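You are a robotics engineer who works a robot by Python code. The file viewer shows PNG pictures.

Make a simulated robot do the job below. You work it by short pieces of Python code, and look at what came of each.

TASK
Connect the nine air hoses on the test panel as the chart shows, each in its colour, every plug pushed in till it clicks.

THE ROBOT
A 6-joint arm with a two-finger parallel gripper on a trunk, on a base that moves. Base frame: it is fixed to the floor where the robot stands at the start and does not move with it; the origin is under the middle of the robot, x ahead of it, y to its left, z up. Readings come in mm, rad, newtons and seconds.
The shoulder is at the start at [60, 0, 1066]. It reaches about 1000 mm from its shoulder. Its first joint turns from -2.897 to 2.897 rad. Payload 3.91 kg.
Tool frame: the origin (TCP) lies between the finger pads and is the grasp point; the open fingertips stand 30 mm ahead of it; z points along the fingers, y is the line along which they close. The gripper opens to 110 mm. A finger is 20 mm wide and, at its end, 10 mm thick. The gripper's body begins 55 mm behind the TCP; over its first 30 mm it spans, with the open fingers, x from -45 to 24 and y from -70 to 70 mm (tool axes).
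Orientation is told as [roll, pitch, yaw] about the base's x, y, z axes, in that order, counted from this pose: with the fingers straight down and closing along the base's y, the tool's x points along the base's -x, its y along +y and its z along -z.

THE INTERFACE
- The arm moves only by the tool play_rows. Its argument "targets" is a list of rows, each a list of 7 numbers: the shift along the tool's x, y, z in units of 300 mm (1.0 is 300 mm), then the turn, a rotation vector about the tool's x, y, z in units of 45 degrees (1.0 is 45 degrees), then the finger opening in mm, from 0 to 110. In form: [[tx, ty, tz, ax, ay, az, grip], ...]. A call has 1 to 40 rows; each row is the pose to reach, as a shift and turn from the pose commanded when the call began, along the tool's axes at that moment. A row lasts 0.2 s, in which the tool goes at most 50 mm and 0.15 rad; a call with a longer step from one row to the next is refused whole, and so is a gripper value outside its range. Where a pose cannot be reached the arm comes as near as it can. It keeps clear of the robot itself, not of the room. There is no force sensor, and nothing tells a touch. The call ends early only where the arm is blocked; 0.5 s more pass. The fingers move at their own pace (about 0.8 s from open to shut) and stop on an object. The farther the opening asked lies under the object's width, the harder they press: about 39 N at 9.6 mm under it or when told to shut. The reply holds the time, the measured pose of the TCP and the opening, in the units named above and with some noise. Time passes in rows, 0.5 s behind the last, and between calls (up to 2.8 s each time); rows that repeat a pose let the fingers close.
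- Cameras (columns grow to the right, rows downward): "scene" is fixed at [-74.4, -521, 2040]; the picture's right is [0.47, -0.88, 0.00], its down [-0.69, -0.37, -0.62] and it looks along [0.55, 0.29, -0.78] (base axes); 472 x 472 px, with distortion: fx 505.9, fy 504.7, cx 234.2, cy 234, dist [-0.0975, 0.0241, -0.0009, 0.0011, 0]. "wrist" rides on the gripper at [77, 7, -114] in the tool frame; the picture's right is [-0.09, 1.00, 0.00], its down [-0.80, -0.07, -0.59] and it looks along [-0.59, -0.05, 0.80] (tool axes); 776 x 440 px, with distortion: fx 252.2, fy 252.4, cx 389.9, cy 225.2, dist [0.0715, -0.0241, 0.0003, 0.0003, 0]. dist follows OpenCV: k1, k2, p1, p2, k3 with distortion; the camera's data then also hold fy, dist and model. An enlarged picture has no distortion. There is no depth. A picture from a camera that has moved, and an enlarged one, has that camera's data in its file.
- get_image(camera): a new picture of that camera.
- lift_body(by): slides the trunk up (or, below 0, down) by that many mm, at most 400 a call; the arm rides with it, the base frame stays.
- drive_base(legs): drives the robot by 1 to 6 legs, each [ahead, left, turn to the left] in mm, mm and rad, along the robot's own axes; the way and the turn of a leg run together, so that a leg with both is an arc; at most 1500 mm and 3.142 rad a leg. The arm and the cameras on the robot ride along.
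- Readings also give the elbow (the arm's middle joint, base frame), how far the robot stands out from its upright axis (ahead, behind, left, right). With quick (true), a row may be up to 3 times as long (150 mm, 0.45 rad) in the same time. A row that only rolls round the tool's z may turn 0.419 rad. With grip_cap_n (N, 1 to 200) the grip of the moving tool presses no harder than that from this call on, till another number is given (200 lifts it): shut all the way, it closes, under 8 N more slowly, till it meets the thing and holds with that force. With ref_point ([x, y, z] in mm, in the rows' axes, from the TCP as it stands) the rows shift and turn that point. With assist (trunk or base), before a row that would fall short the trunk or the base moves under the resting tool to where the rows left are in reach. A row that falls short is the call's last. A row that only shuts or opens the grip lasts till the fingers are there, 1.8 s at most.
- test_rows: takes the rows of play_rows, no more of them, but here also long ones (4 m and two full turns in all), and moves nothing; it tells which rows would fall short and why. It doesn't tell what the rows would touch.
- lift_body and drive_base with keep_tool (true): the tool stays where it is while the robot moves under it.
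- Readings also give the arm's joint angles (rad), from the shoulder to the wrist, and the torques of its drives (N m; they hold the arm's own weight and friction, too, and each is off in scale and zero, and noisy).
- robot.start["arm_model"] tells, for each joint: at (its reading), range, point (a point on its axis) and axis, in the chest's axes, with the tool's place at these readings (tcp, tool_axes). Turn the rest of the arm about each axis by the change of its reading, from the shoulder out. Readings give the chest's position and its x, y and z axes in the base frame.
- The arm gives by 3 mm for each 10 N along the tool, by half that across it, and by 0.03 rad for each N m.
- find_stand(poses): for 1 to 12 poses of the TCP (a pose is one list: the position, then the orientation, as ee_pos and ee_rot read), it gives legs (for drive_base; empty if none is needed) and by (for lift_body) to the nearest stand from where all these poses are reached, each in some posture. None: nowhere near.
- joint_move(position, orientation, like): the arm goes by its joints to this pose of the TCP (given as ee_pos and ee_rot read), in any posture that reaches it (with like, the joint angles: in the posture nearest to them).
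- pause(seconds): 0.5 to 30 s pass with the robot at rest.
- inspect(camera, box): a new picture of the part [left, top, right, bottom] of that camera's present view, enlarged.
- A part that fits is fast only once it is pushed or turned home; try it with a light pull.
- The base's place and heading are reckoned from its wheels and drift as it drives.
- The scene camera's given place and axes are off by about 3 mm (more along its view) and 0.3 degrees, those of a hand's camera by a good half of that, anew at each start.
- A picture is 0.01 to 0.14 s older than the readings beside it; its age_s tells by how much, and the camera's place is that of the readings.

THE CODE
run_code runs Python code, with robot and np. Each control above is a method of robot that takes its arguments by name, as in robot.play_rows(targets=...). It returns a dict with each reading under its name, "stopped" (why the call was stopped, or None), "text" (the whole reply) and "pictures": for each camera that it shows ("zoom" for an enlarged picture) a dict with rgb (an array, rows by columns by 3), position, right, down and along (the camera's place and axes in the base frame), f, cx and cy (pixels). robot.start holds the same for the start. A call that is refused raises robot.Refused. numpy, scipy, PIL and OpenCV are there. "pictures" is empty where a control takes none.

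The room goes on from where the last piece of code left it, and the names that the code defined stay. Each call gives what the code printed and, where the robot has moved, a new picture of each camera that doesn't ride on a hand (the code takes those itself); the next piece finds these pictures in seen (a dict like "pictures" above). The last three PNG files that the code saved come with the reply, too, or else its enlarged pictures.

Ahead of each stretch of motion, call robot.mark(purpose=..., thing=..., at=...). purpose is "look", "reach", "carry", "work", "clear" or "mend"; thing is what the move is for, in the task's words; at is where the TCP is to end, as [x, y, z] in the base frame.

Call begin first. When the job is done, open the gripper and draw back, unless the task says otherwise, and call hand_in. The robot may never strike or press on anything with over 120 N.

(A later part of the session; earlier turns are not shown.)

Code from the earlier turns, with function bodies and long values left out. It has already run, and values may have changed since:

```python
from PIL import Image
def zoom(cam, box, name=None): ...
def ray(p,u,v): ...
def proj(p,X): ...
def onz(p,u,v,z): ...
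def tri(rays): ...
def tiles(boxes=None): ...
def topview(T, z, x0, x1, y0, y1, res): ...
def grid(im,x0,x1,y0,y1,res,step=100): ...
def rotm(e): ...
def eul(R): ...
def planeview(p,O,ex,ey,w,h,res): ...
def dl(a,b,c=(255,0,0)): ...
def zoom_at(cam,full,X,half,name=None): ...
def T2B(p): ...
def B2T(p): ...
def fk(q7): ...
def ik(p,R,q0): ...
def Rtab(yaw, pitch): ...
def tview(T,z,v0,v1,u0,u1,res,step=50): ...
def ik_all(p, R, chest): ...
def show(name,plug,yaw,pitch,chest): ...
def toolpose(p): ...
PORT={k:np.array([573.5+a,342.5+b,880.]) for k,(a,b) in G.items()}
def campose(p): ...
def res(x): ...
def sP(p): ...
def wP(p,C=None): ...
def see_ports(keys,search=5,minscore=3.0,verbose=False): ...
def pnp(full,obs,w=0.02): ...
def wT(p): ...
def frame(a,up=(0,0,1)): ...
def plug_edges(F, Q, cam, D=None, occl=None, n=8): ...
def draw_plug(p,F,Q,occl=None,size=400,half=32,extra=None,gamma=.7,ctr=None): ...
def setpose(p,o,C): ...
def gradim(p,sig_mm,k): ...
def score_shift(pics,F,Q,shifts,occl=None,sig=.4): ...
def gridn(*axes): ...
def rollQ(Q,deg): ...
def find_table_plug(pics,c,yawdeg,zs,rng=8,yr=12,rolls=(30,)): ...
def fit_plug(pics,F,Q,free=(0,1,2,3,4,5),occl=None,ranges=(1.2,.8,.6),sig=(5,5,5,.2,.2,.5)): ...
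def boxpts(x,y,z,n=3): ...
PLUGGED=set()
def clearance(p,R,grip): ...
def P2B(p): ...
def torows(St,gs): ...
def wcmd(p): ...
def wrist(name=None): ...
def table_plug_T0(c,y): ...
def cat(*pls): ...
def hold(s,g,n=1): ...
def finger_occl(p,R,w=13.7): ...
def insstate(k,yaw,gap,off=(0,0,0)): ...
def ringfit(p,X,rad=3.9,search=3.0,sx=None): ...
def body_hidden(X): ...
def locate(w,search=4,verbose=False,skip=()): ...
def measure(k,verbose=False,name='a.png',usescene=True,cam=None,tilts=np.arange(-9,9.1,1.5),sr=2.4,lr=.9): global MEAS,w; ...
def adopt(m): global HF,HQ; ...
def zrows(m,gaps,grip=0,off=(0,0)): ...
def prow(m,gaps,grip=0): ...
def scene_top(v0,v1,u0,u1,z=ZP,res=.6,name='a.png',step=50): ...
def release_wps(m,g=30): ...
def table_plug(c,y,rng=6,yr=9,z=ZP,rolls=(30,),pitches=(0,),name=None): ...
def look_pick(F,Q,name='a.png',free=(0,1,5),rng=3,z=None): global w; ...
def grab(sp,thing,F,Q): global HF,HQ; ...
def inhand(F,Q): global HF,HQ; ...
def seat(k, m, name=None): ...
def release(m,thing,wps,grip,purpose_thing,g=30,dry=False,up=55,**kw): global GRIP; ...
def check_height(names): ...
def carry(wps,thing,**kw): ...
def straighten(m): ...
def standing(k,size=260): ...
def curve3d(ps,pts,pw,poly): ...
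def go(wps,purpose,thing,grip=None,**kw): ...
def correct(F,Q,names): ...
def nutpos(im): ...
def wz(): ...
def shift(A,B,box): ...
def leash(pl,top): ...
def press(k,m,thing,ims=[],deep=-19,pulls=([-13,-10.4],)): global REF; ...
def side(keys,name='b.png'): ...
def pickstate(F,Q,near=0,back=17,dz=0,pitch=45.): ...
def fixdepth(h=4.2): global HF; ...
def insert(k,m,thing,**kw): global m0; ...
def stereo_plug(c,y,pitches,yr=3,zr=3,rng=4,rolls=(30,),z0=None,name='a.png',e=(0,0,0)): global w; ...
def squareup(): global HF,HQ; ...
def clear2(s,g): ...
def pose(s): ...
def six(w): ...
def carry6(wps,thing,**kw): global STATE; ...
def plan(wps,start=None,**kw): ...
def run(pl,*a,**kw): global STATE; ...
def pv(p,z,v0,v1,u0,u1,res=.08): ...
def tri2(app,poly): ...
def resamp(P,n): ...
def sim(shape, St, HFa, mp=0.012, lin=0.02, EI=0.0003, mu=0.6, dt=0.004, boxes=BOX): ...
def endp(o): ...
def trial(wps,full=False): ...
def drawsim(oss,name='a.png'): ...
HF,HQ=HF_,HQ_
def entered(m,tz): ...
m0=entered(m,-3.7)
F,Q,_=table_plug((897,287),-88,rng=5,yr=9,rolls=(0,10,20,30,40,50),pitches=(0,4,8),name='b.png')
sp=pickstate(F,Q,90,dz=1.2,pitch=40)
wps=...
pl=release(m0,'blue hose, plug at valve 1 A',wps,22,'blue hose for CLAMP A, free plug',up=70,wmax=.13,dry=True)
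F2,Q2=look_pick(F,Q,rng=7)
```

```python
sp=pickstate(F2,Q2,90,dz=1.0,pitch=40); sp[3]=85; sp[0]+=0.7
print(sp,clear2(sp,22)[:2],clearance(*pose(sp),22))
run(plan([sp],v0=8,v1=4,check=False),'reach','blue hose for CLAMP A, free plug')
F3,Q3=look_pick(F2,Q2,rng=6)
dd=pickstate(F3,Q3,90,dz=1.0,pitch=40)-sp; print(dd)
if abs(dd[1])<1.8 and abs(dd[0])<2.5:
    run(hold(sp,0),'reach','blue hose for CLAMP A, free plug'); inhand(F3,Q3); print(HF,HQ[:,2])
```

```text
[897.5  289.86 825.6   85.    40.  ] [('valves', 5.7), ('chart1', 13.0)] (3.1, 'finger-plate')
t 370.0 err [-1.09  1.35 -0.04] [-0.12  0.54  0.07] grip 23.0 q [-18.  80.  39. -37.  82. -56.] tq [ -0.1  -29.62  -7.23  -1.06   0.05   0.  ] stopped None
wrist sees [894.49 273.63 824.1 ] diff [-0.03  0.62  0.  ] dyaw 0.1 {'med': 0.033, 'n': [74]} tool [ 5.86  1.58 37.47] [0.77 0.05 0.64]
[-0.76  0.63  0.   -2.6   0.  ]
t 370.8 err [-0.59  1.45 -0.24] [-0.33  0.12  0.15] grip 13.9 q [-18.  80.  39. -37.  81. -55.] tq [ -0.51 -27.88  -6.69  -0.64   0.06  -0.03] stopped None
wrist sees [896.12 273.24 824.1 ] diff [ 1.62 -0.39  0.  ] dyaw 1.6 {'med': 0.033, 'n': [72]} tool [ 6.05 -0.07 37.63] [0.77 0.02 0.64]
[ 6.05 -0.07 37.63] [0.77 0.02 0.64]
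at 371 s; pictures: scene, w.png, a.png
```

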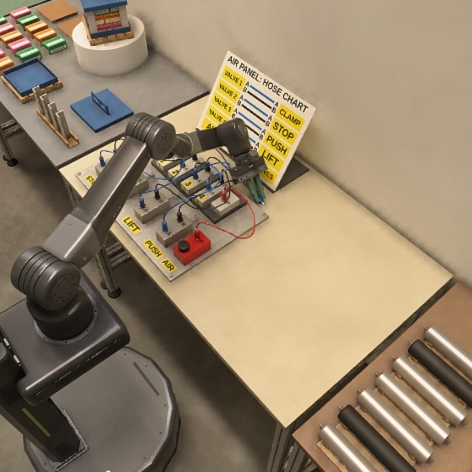

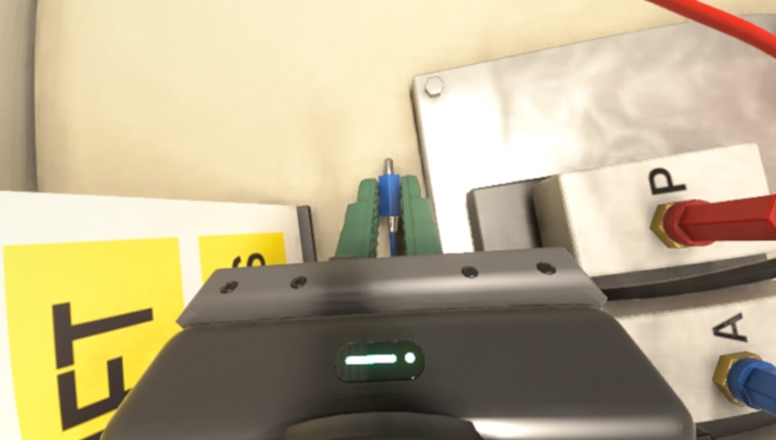

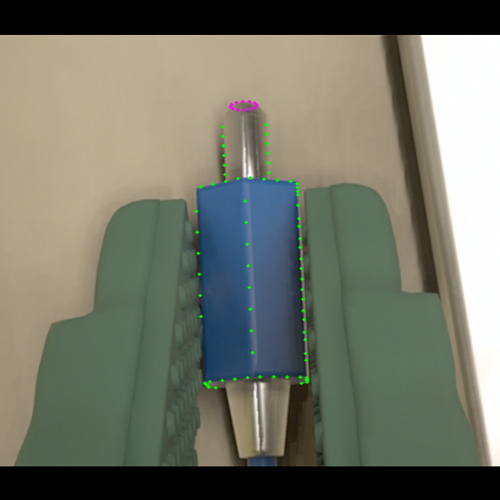

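```python
squareup(); fixdepth(4.8)
si=insstate('CLAMPA',-28,5,off=(2.5,-1,2)); print(si, clear2(si+[0,0,-19,0,0],30)[:3])
wps=[[903,293,890,85,38],[897,335,1035,62,9],[845,435,1160,26,-27],[720,535,1185,-8,-43],[590,575,1085,-25,-50],si+[-2,0,45,0,0],si]
pl=plan(wps,grip=0,wmax=.13); leash(pl,PORT['V1A']+[0,0,40])
print(robot.test_rows(targets=torows(pl[0][:40],pl[1][:40]))['text'][:200])
for s in pl[0][::2]: print(s.round(),clear2(s,14)[:2])
```

```text
inhand [ 6.2  -0.19 37.32]
[575.05 582.21 915.59 -28.   -50.  ] [('portSTOPA', 42.4), ('STOPAblk', 60.2), ('CLAMPAblk', 78.1)]
rows 31 ikerr 0.0 min [-66.  23.  29. -68.  44. -61.] max [-13.  80. 105.   7.  95. 149.] step [ 6.  4.  6. 11.  7. 18.] clear (17.1, 'hand-chart1') at 0
[324, 318, 311, 306, 304, 304, 304, 306, 308, 310, 312, 314, 315, 315, 312, 306, 300, 296, 294, 294, 294, 287, 279, 270, 253, 234, 219, 210, 203, 200, 198]
every row is in reach
[900. 290. 843.  85.  40.] [('chart1', 17.1), ('portV4B', 18.8)]
[903. 295. 910.  84.  36.] [('chart2', 43.5), ('chart3', 44.2)]
[901. 311. 971.  75.  25.] [('chart4', 61.5), ('chart3', 70.9)]
[ 898.  327. 1016.   66.   14.] [('chart5', 84.2), ('chart4', 88.5)]
[ 893.  348. 1061.   56.    3.] [('chart5', 113.5), ('chart6', 115.4)]
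[ 882.  374. 1102.   47.   -8.] [('chart6', 150.2), ('chart5', 159.9)]
[ 865.  404. 1137.   37.  -19.] [('chart6', 196.7), ('chart5', 209.4)]
[ 844.  437. 1161.   25.  -27.] [('chart6', 244.6), ('chart5', 256.3)]
[ 808.  474. 1173.   13.  -34.] [('chart6', 295.6), ('portV4A', 303.9)]
[ 760.  512. 1182.    0.  -40.] [('portLIFTB', 301.1), ('portLIFTA', 301.5)]
[ 695.  545. 1180.  -12.  -45.] [('portCLAMPB', 293.6), ('portLIFTB', 298.5)]
[ 629.  564. 1138.  -20.  -48.] [('portSTOPA', 249.9), ('portCLAMPB', 257.2)]
[ 586.  576. 1071.  -26.  -50.] [('portSTOPA', 185.2), ('portSTOPB', 200.7)]
[575. 581. 994. -28. -50.] [('portSTOPA', 112.2), ('portSTOPB', 139.7)]
[573. 582. 941. -28. -50.] [('portSTOPA', 66.5), ('STOPAblk', 103.2)]
[575. 582. 916. -28. -50.] [('portSTOPA', 48.8), ('STOPAblk', 78.1)]
at 371 s; pictures: scene
```

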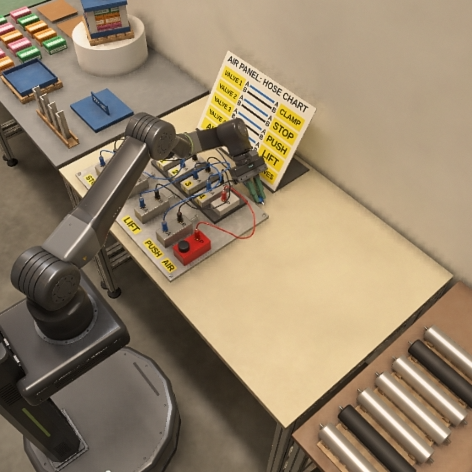

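```python
si=insstate('CLAMPA',-28,5,off=(1.8,-1,2))
wps[-2:]=[si+[0,0,45,0,0],si]
carry(wps,'blue hose to CLAMP A',wmax=.13)
w=wrist('w.png')
cam=locate(w,verbose=True)
m=measure('CLAMPA',cam=cam)
z=zoom('scene',[60,100,260,300],'b.png')
```

```text
rows 31 ikerr 0.0 min [-66.  23.  29. -68.  44. -61.] max [-13.  80. 105.   7.  95. 149.] step [ 6.  4.  6. 11.  7. 18.] clear (17.1, 'hand-chart1') at 0
t 377.5 err [-0.67  2.66  0.46] [-0.07  0.34 -0.08] grip 13.8 q [-65.  49. 106. -67.  56. 149.] tq [ -0.36 -19.15  -2.8   -0.38   0.35   0.03] stopped None
CLAMPA [ 3.27 -2.65  0.  ] 3.94 2.35
cam ['CLAMPA'] [-0.1   0.66 -1.15] [0.05 0.06 0.03] res 0.0
tool err [-0.08  0.73 -1.33] | pred tip [ 1.69 -0.23  5.64] | search 2.1 1.5 [-1.8  0.3  0. ] 
FIT tip [0.02 0.88 5.81] tilt [-0.96  0.86] {'med': 0.064, 'n': [75, 39]} inhand [ 7.2  -0.05 35.88] [0.78 0.01 0.63]
at 377 s; pictures: scene, w.png, a.png, b.png
```

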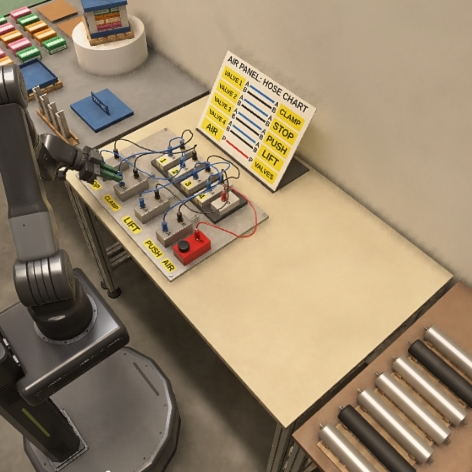

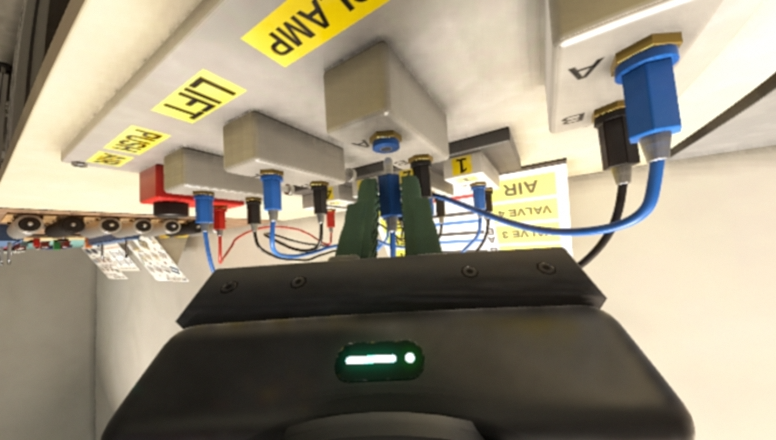

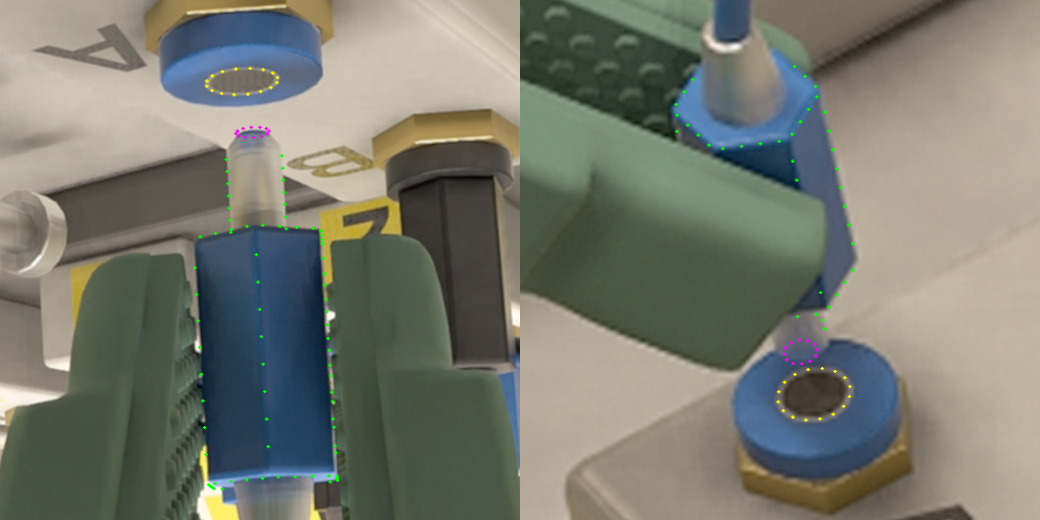

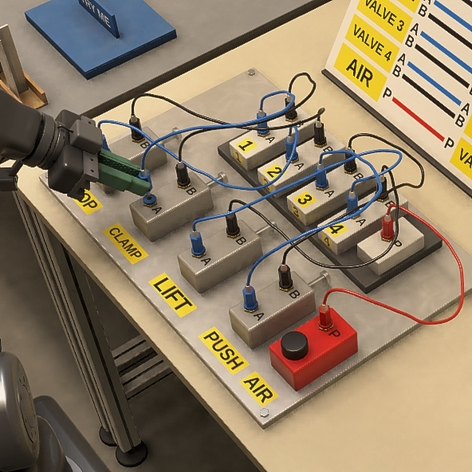

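```python
o,C=cam; d=(PORT['CLAMPA']-o)/np.linalg.norm(PORT['CLAMPA']-o)
m=measure('CLAMPA',cam=(o-1.8*d,C))
assert np.linalg.norm(m['tip'][:2])<2
m['tip'][:2]*=0.85
m=straighten(m); adopt(m); m0=m
z=m['tip'][2]
run(zrows(m,[min(z,max(2.5,z-.7)),1.5,-1,-4.5]),'work','blue hose, plug in CLAMP A: into the port')
g,i1=seat('CLAMPA',m); Image.fromarray(i1).resize((450,900)).save('b.png')
```

```text
tool err [-1.53  1.59 -0.7 ] | pred tip [0.24 0.63 6.27] | search 2.14 0.0 [0.3 0.3 0. ] 
FIT tip [0.15 0.82 6.  ] tilt [-0.63  0.87] {'med': 0.064, 'n': [74, 41]} inhand [ 6.39 -0.15 37.51] [0.78 0.01 0.63]
pitch -> -51.0 tilt [0.22 0.42]
t 378.6 err [-1.2   2.96  2.48] [-0.04 -0.01 -0.09] grip 13.8 q [-66.  51. 106. -69.  56. 152.] tq [ -0.38 -17.65  -3.02  -0.23  -0.16   0.05] stopped None
gap of body above collar 7.95 score 1.04
at 379 s; pictures: scene, w.png, a.png, b.png
```

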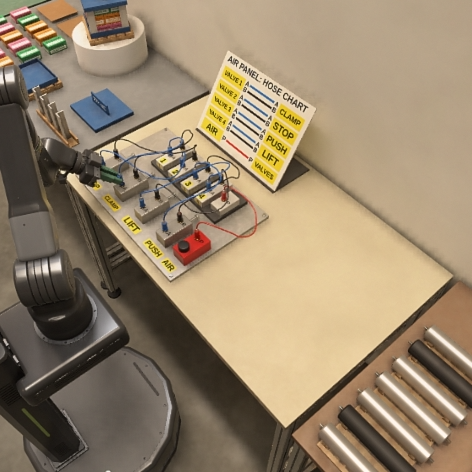

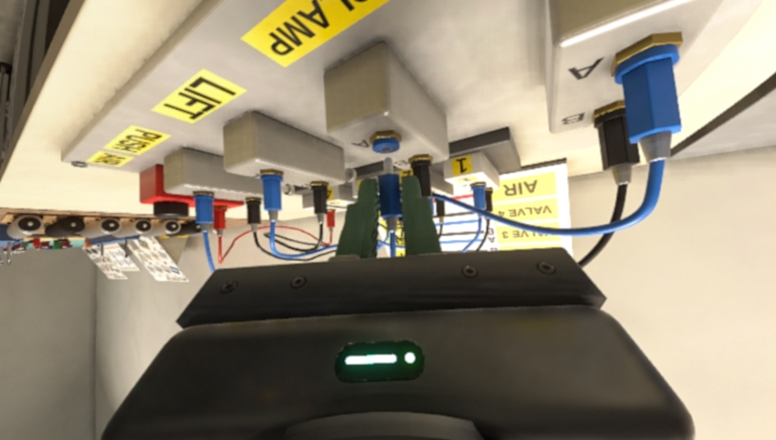

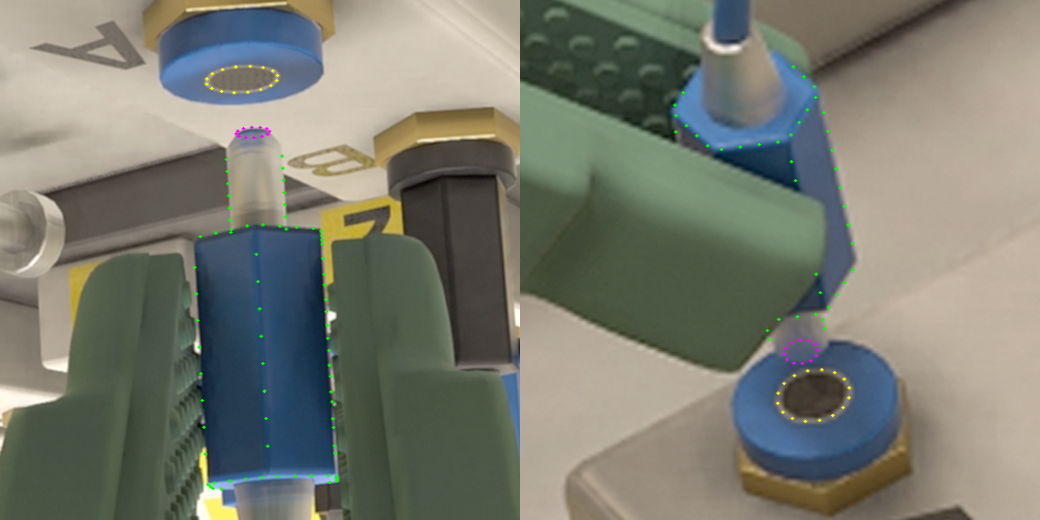

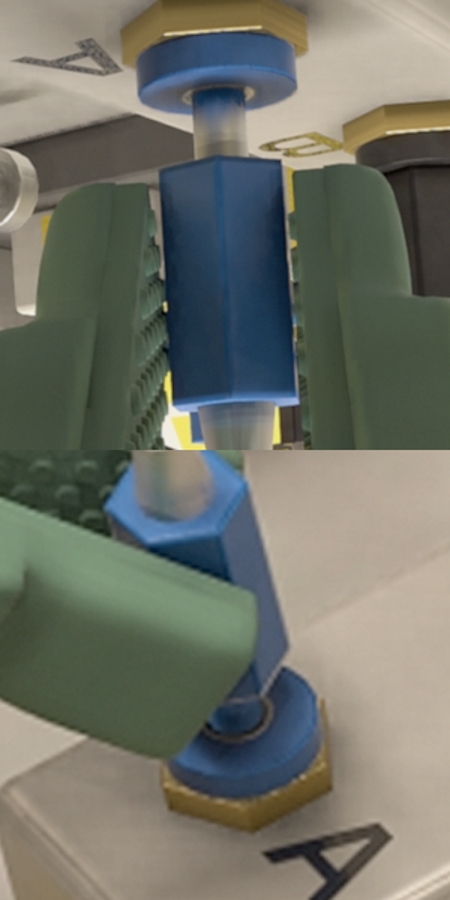

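```python
m0=entered(m,-3.8)
press('CLAMPA',m0,'blue hose, plug in CLAMP A',[i1],pulls=([-13,-10.7],))
side(['CLAMPA','STOPA','LIFTA','LIFTB'],'b.png')
side(['PUSHA','PUSHB','AIR','V1A'],'c.png')
```

```text
t 379.8 err [-2.61  4.27  7.88] [-0.12 -0.68  0.05] grip 13.8 q [-65.  52. 106. -71.  56. 154.] tq [-1.14 -9.33 -0.08  1.2  -3.29 -0.03] stopped None
gap of body above collar -1.05 score 0.92
t 380.4 err [-0.72  3.37 -0.22] [-0.07 -0.12  0.01] grip 13.8 q [-65.  52. 106. -70.  56. 153.] tq [ -1.97 -18.98  -2.46  -0.12  -0.34  -0.06] stopped None
cmd -10.7 MOVED 0.1 match 0.99
gap of body above collar -1.05 score 0.96
at 380 s; pictures: scene, a.png, b.png, c.png
```

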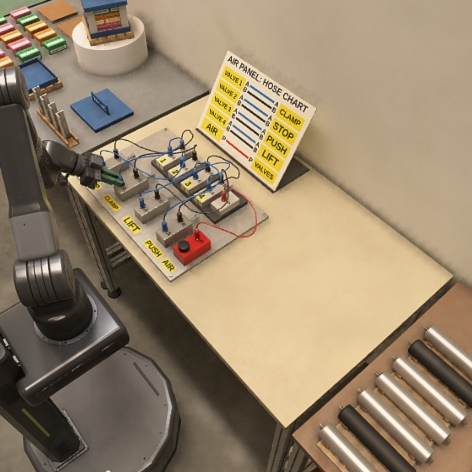

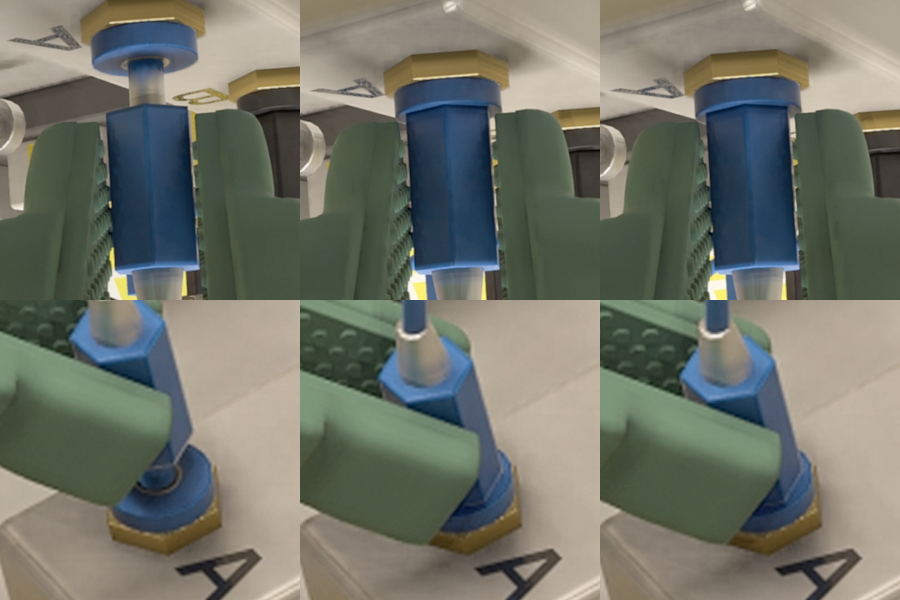

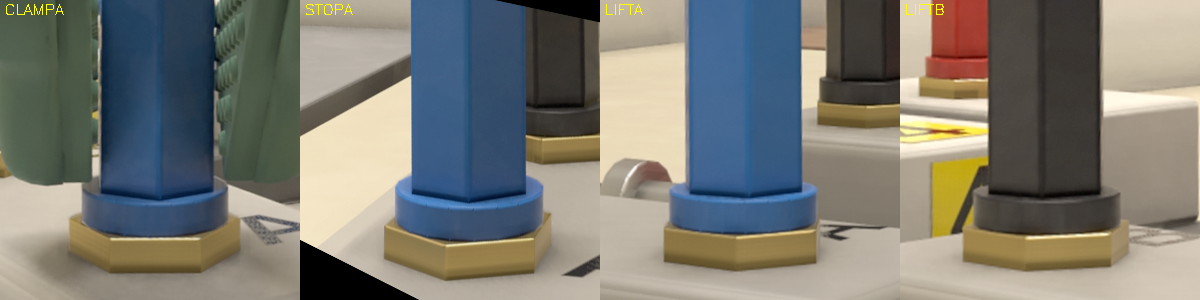

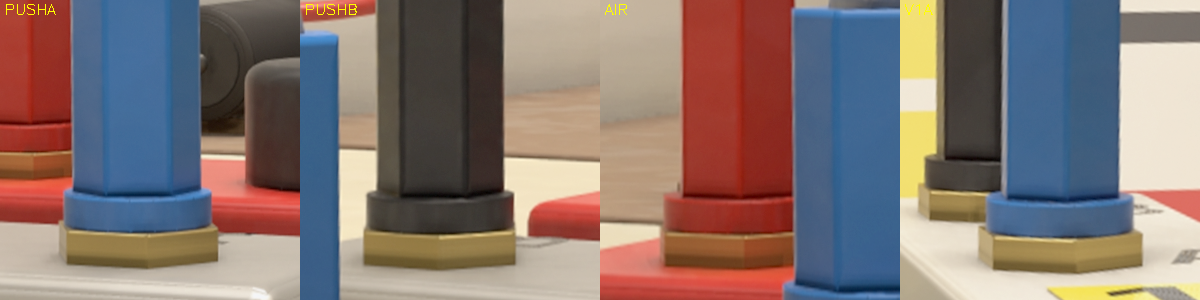

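```python
PLUGGED.add('CLAMPA')
side(['V4A','V4B','VP','V3A'],'b.png'); side(['V3B','V2A','V2B','STOPB'],'c.png')
pl=release(m0,'blue hose, plug at CLAMP A',[[490,640,1070,-28,-35]],70,'x',up=60,wmax=.13,dry=True)
for s in pl[0]: print(s.round(),clear2(s,24)[:1])
```

```text
rows 9 ikerr 0.0 min [-76.  30.  93. -70.  56. 120.] max [-65.  52. 106. -36.  70. 153.] step [2. 5. 3. 6. 2. 7.] clear (9.7, 'finger-portCLAMPA') at 0
[564. 587. 907. -28. -51.] [('portSTOPA', 52.1)]
[551. 594. 928. -28. -51.] [('portSTOPA', 70.0)]
[543. 598. 960. -28. -50.] [('portSTOPA', 96.7)]
[536. 602. 995. -28. -47.] [('portSTOPA', 130.4)]
[ 524.  611. 1021.  -28.  -43.] [('portSTOPA', 161.9)]
[ 513.  620. 1041.  -28.  -40.] [('portSTOPA', 187.3)]
[ 502.  629. 1055.  -28.  -38.] [('portSTOPA', 206.6)]
[ 495.  636. 1065.  -28.  -36.] [('portSTOPA', 220.1)]
[ 490.  640. 1070.  -28.  -35.] [('portSTOPA', 228.0)]
at 380 s; pictures: scene, b.png, c.png
```

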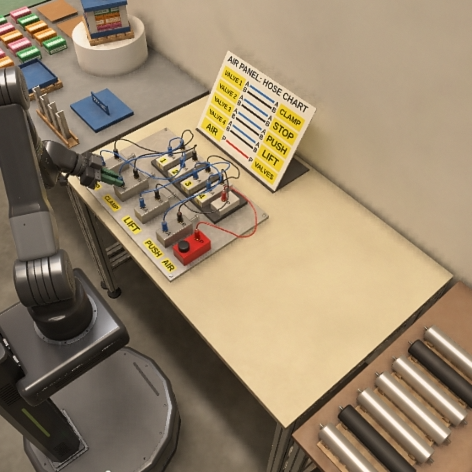

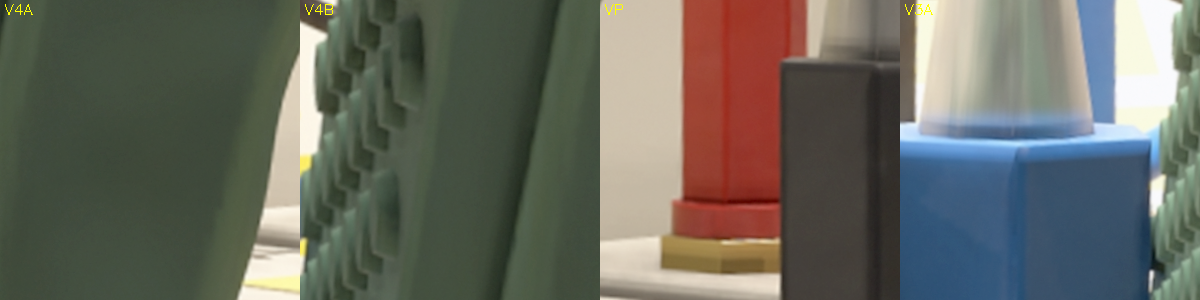

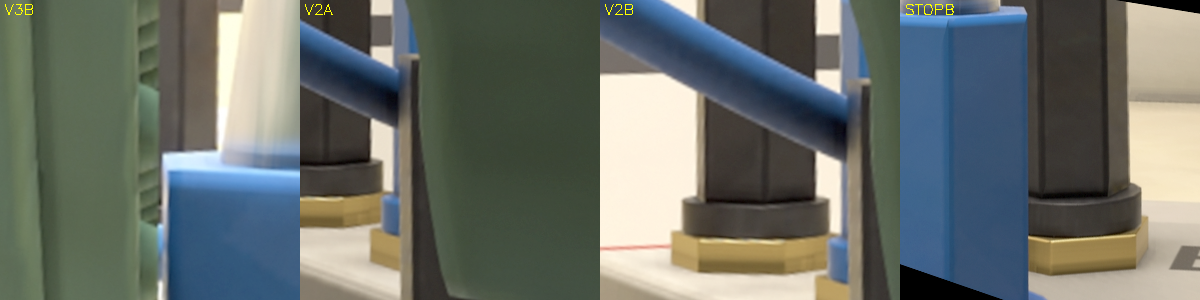

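```python
s0,s1=release_wps(m0)
robot.mark(purpose='clear',thing='blue hose, plug at CLAMP A',at=P2B(pose(pl[0][-1])[0]))
run(cat(hold(s0,0),hold(s0,30)))
run(pl)
ks=['V1A','V1B','V2A','V2B','V3A','V3B','V4A','V4B','VP','CLAMPA','CLAMPB','STOPA','STOPB','PUSHA','PUSHB','LIFTA','LIFTB','AIR']
ims=[standing(k,200) for k in ks]
Image.fromarray(np.vstack([np.hstack(ims[i:i+6]) for i in(0,6,12)])).save('a.png')
z=zoom('scene',[70,100,280,310],'b.png'); w=wrist('c.png')
```

```text
t 381.9 err [-0.97  1.87 -0.12] [-0.17 -0.01 -0.05] grip 29.9 q [-65.  52. 106. -70.  55. 153.] tq [  0.11 -19.35  -2.51  -0.36   0.5   -0.08] stopped None
t 384.5 err [-1.36  2.63 -0.3 ] [-0.07  0.16  0.2 ] grip 70.4 q [-76.  30.  93. -36.  70. 120.] tq [ -0.24 -15.76  -7.43  -0.94   0.14   0.04] stopped None
V1A gap -0.6 score 0.77
V1B gap 0.15 score 0.8
V2A gap -0.45 score 0.78
V2B gap -0.0 score 0.85
V3A gap -0.0 score 0.76
V3B gap 0.3 score 0.7
V4A gap 0.6 score 0.83
V4B gap -0.9 score 0.79
VP gap -0.75 score 0.87
CLAMPA gap -0.75 score 0.88
CLAMPB gap 0.3 score 0.9
STOPA gap -0.3 score 0.95
STOPB gap 0.75 score 0.91
PUSHA gap -0.3 score 0.93
PUSHB gap -0.6 score 0.93
LIFTA gap -0.45 score 0.94
LIFTB gap -0.45 score 0.92
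AIR gap -0.45 score 0.96
at 385 s; pictures: scene, a.png, b.png, c.png
```

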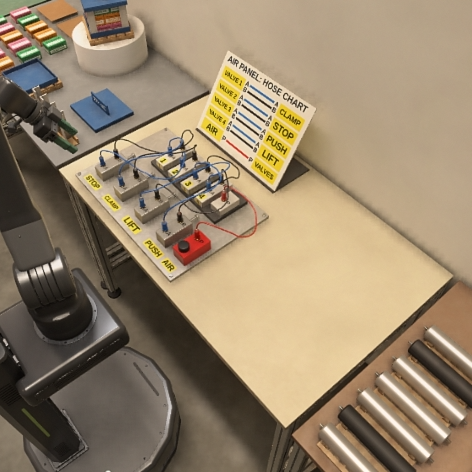

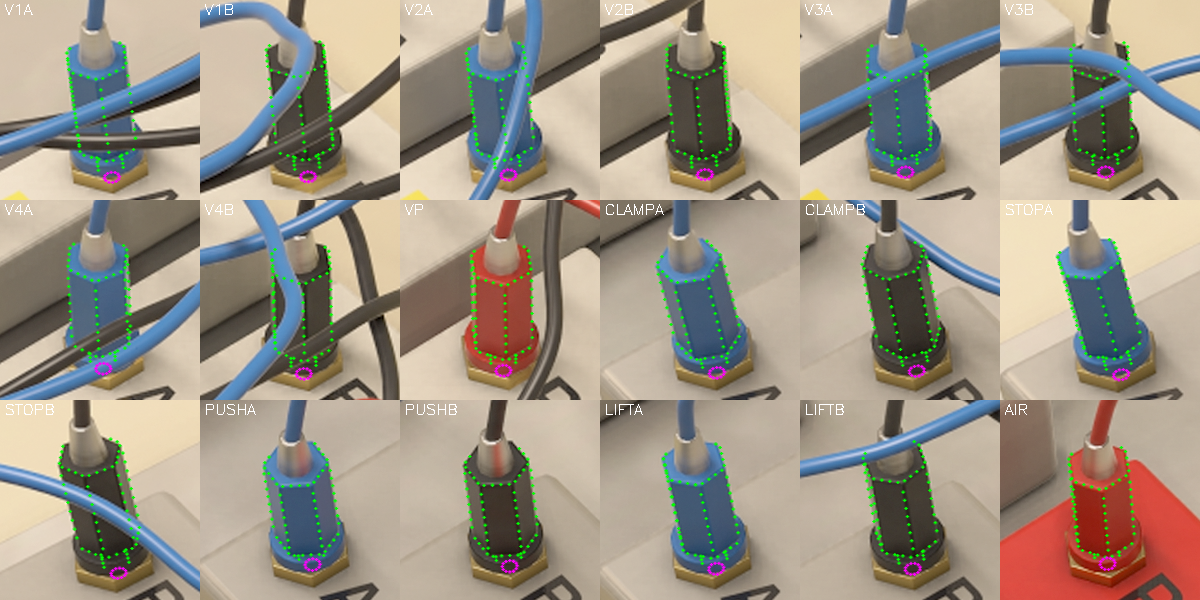

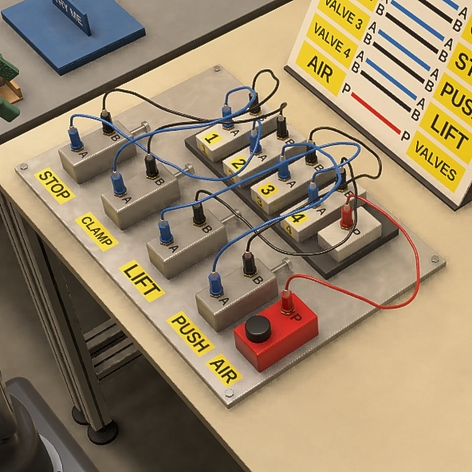

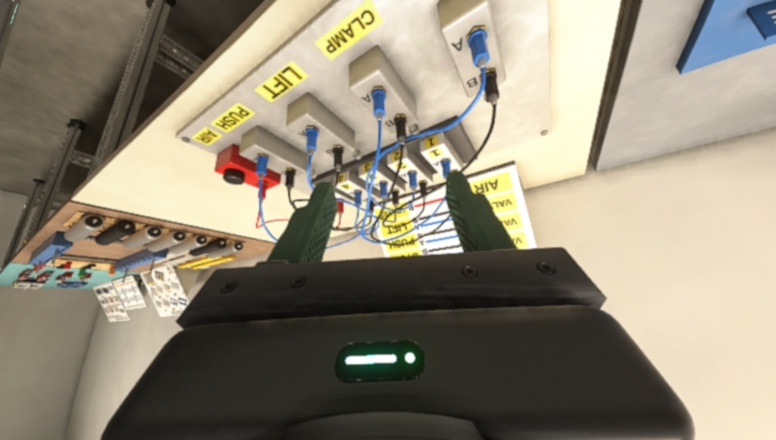

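```python
side(['V4A','V3A','V2A','STOPB'],'a.png'); side(['V4B','V3B','V2B','V1A'],'b.png')
z=zoom('scene',[195,45,325,195],'c.png')
for i in range(3): standing('V4A'); standing('STOPB')
```

```text
V4A gap 0.6 score 0.83
STOPB gap 0.75 score 0.91
V4A gap 0.6 score 0.83
STOPB gap 0.75 score 0.92
V4A gap 0.6 score 0.83
STOPB gap 0.75 score 0.92
at 385 s; pictures: a.png, b.png, c.png
```

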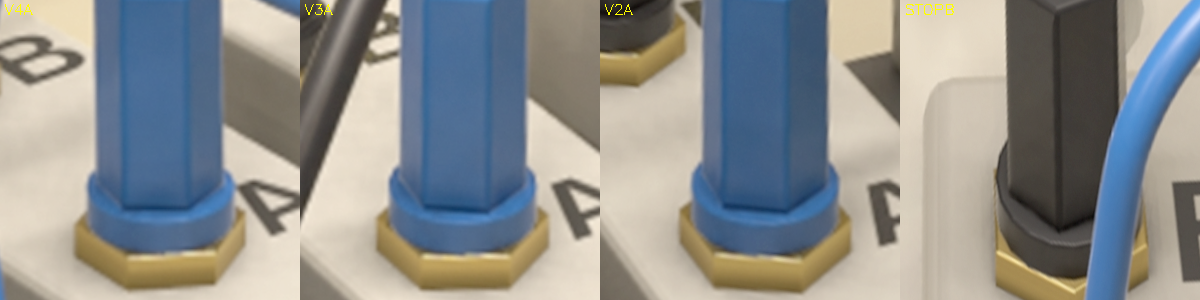

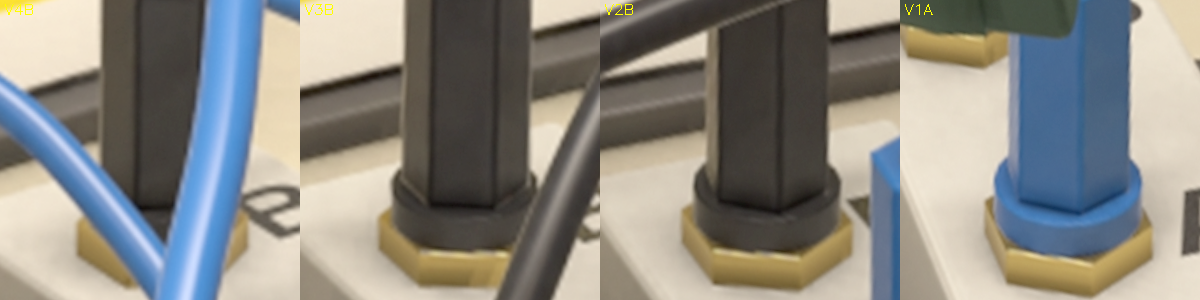

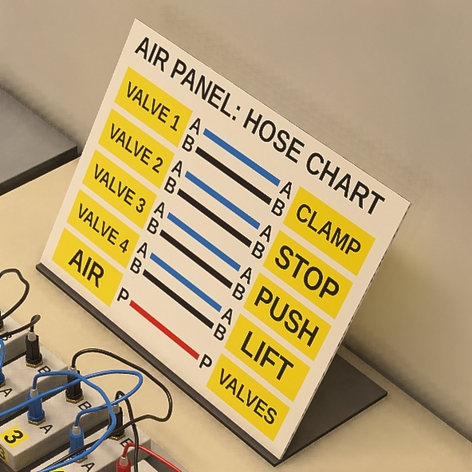

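Request:
hand_in()

```text
Handed in.
```

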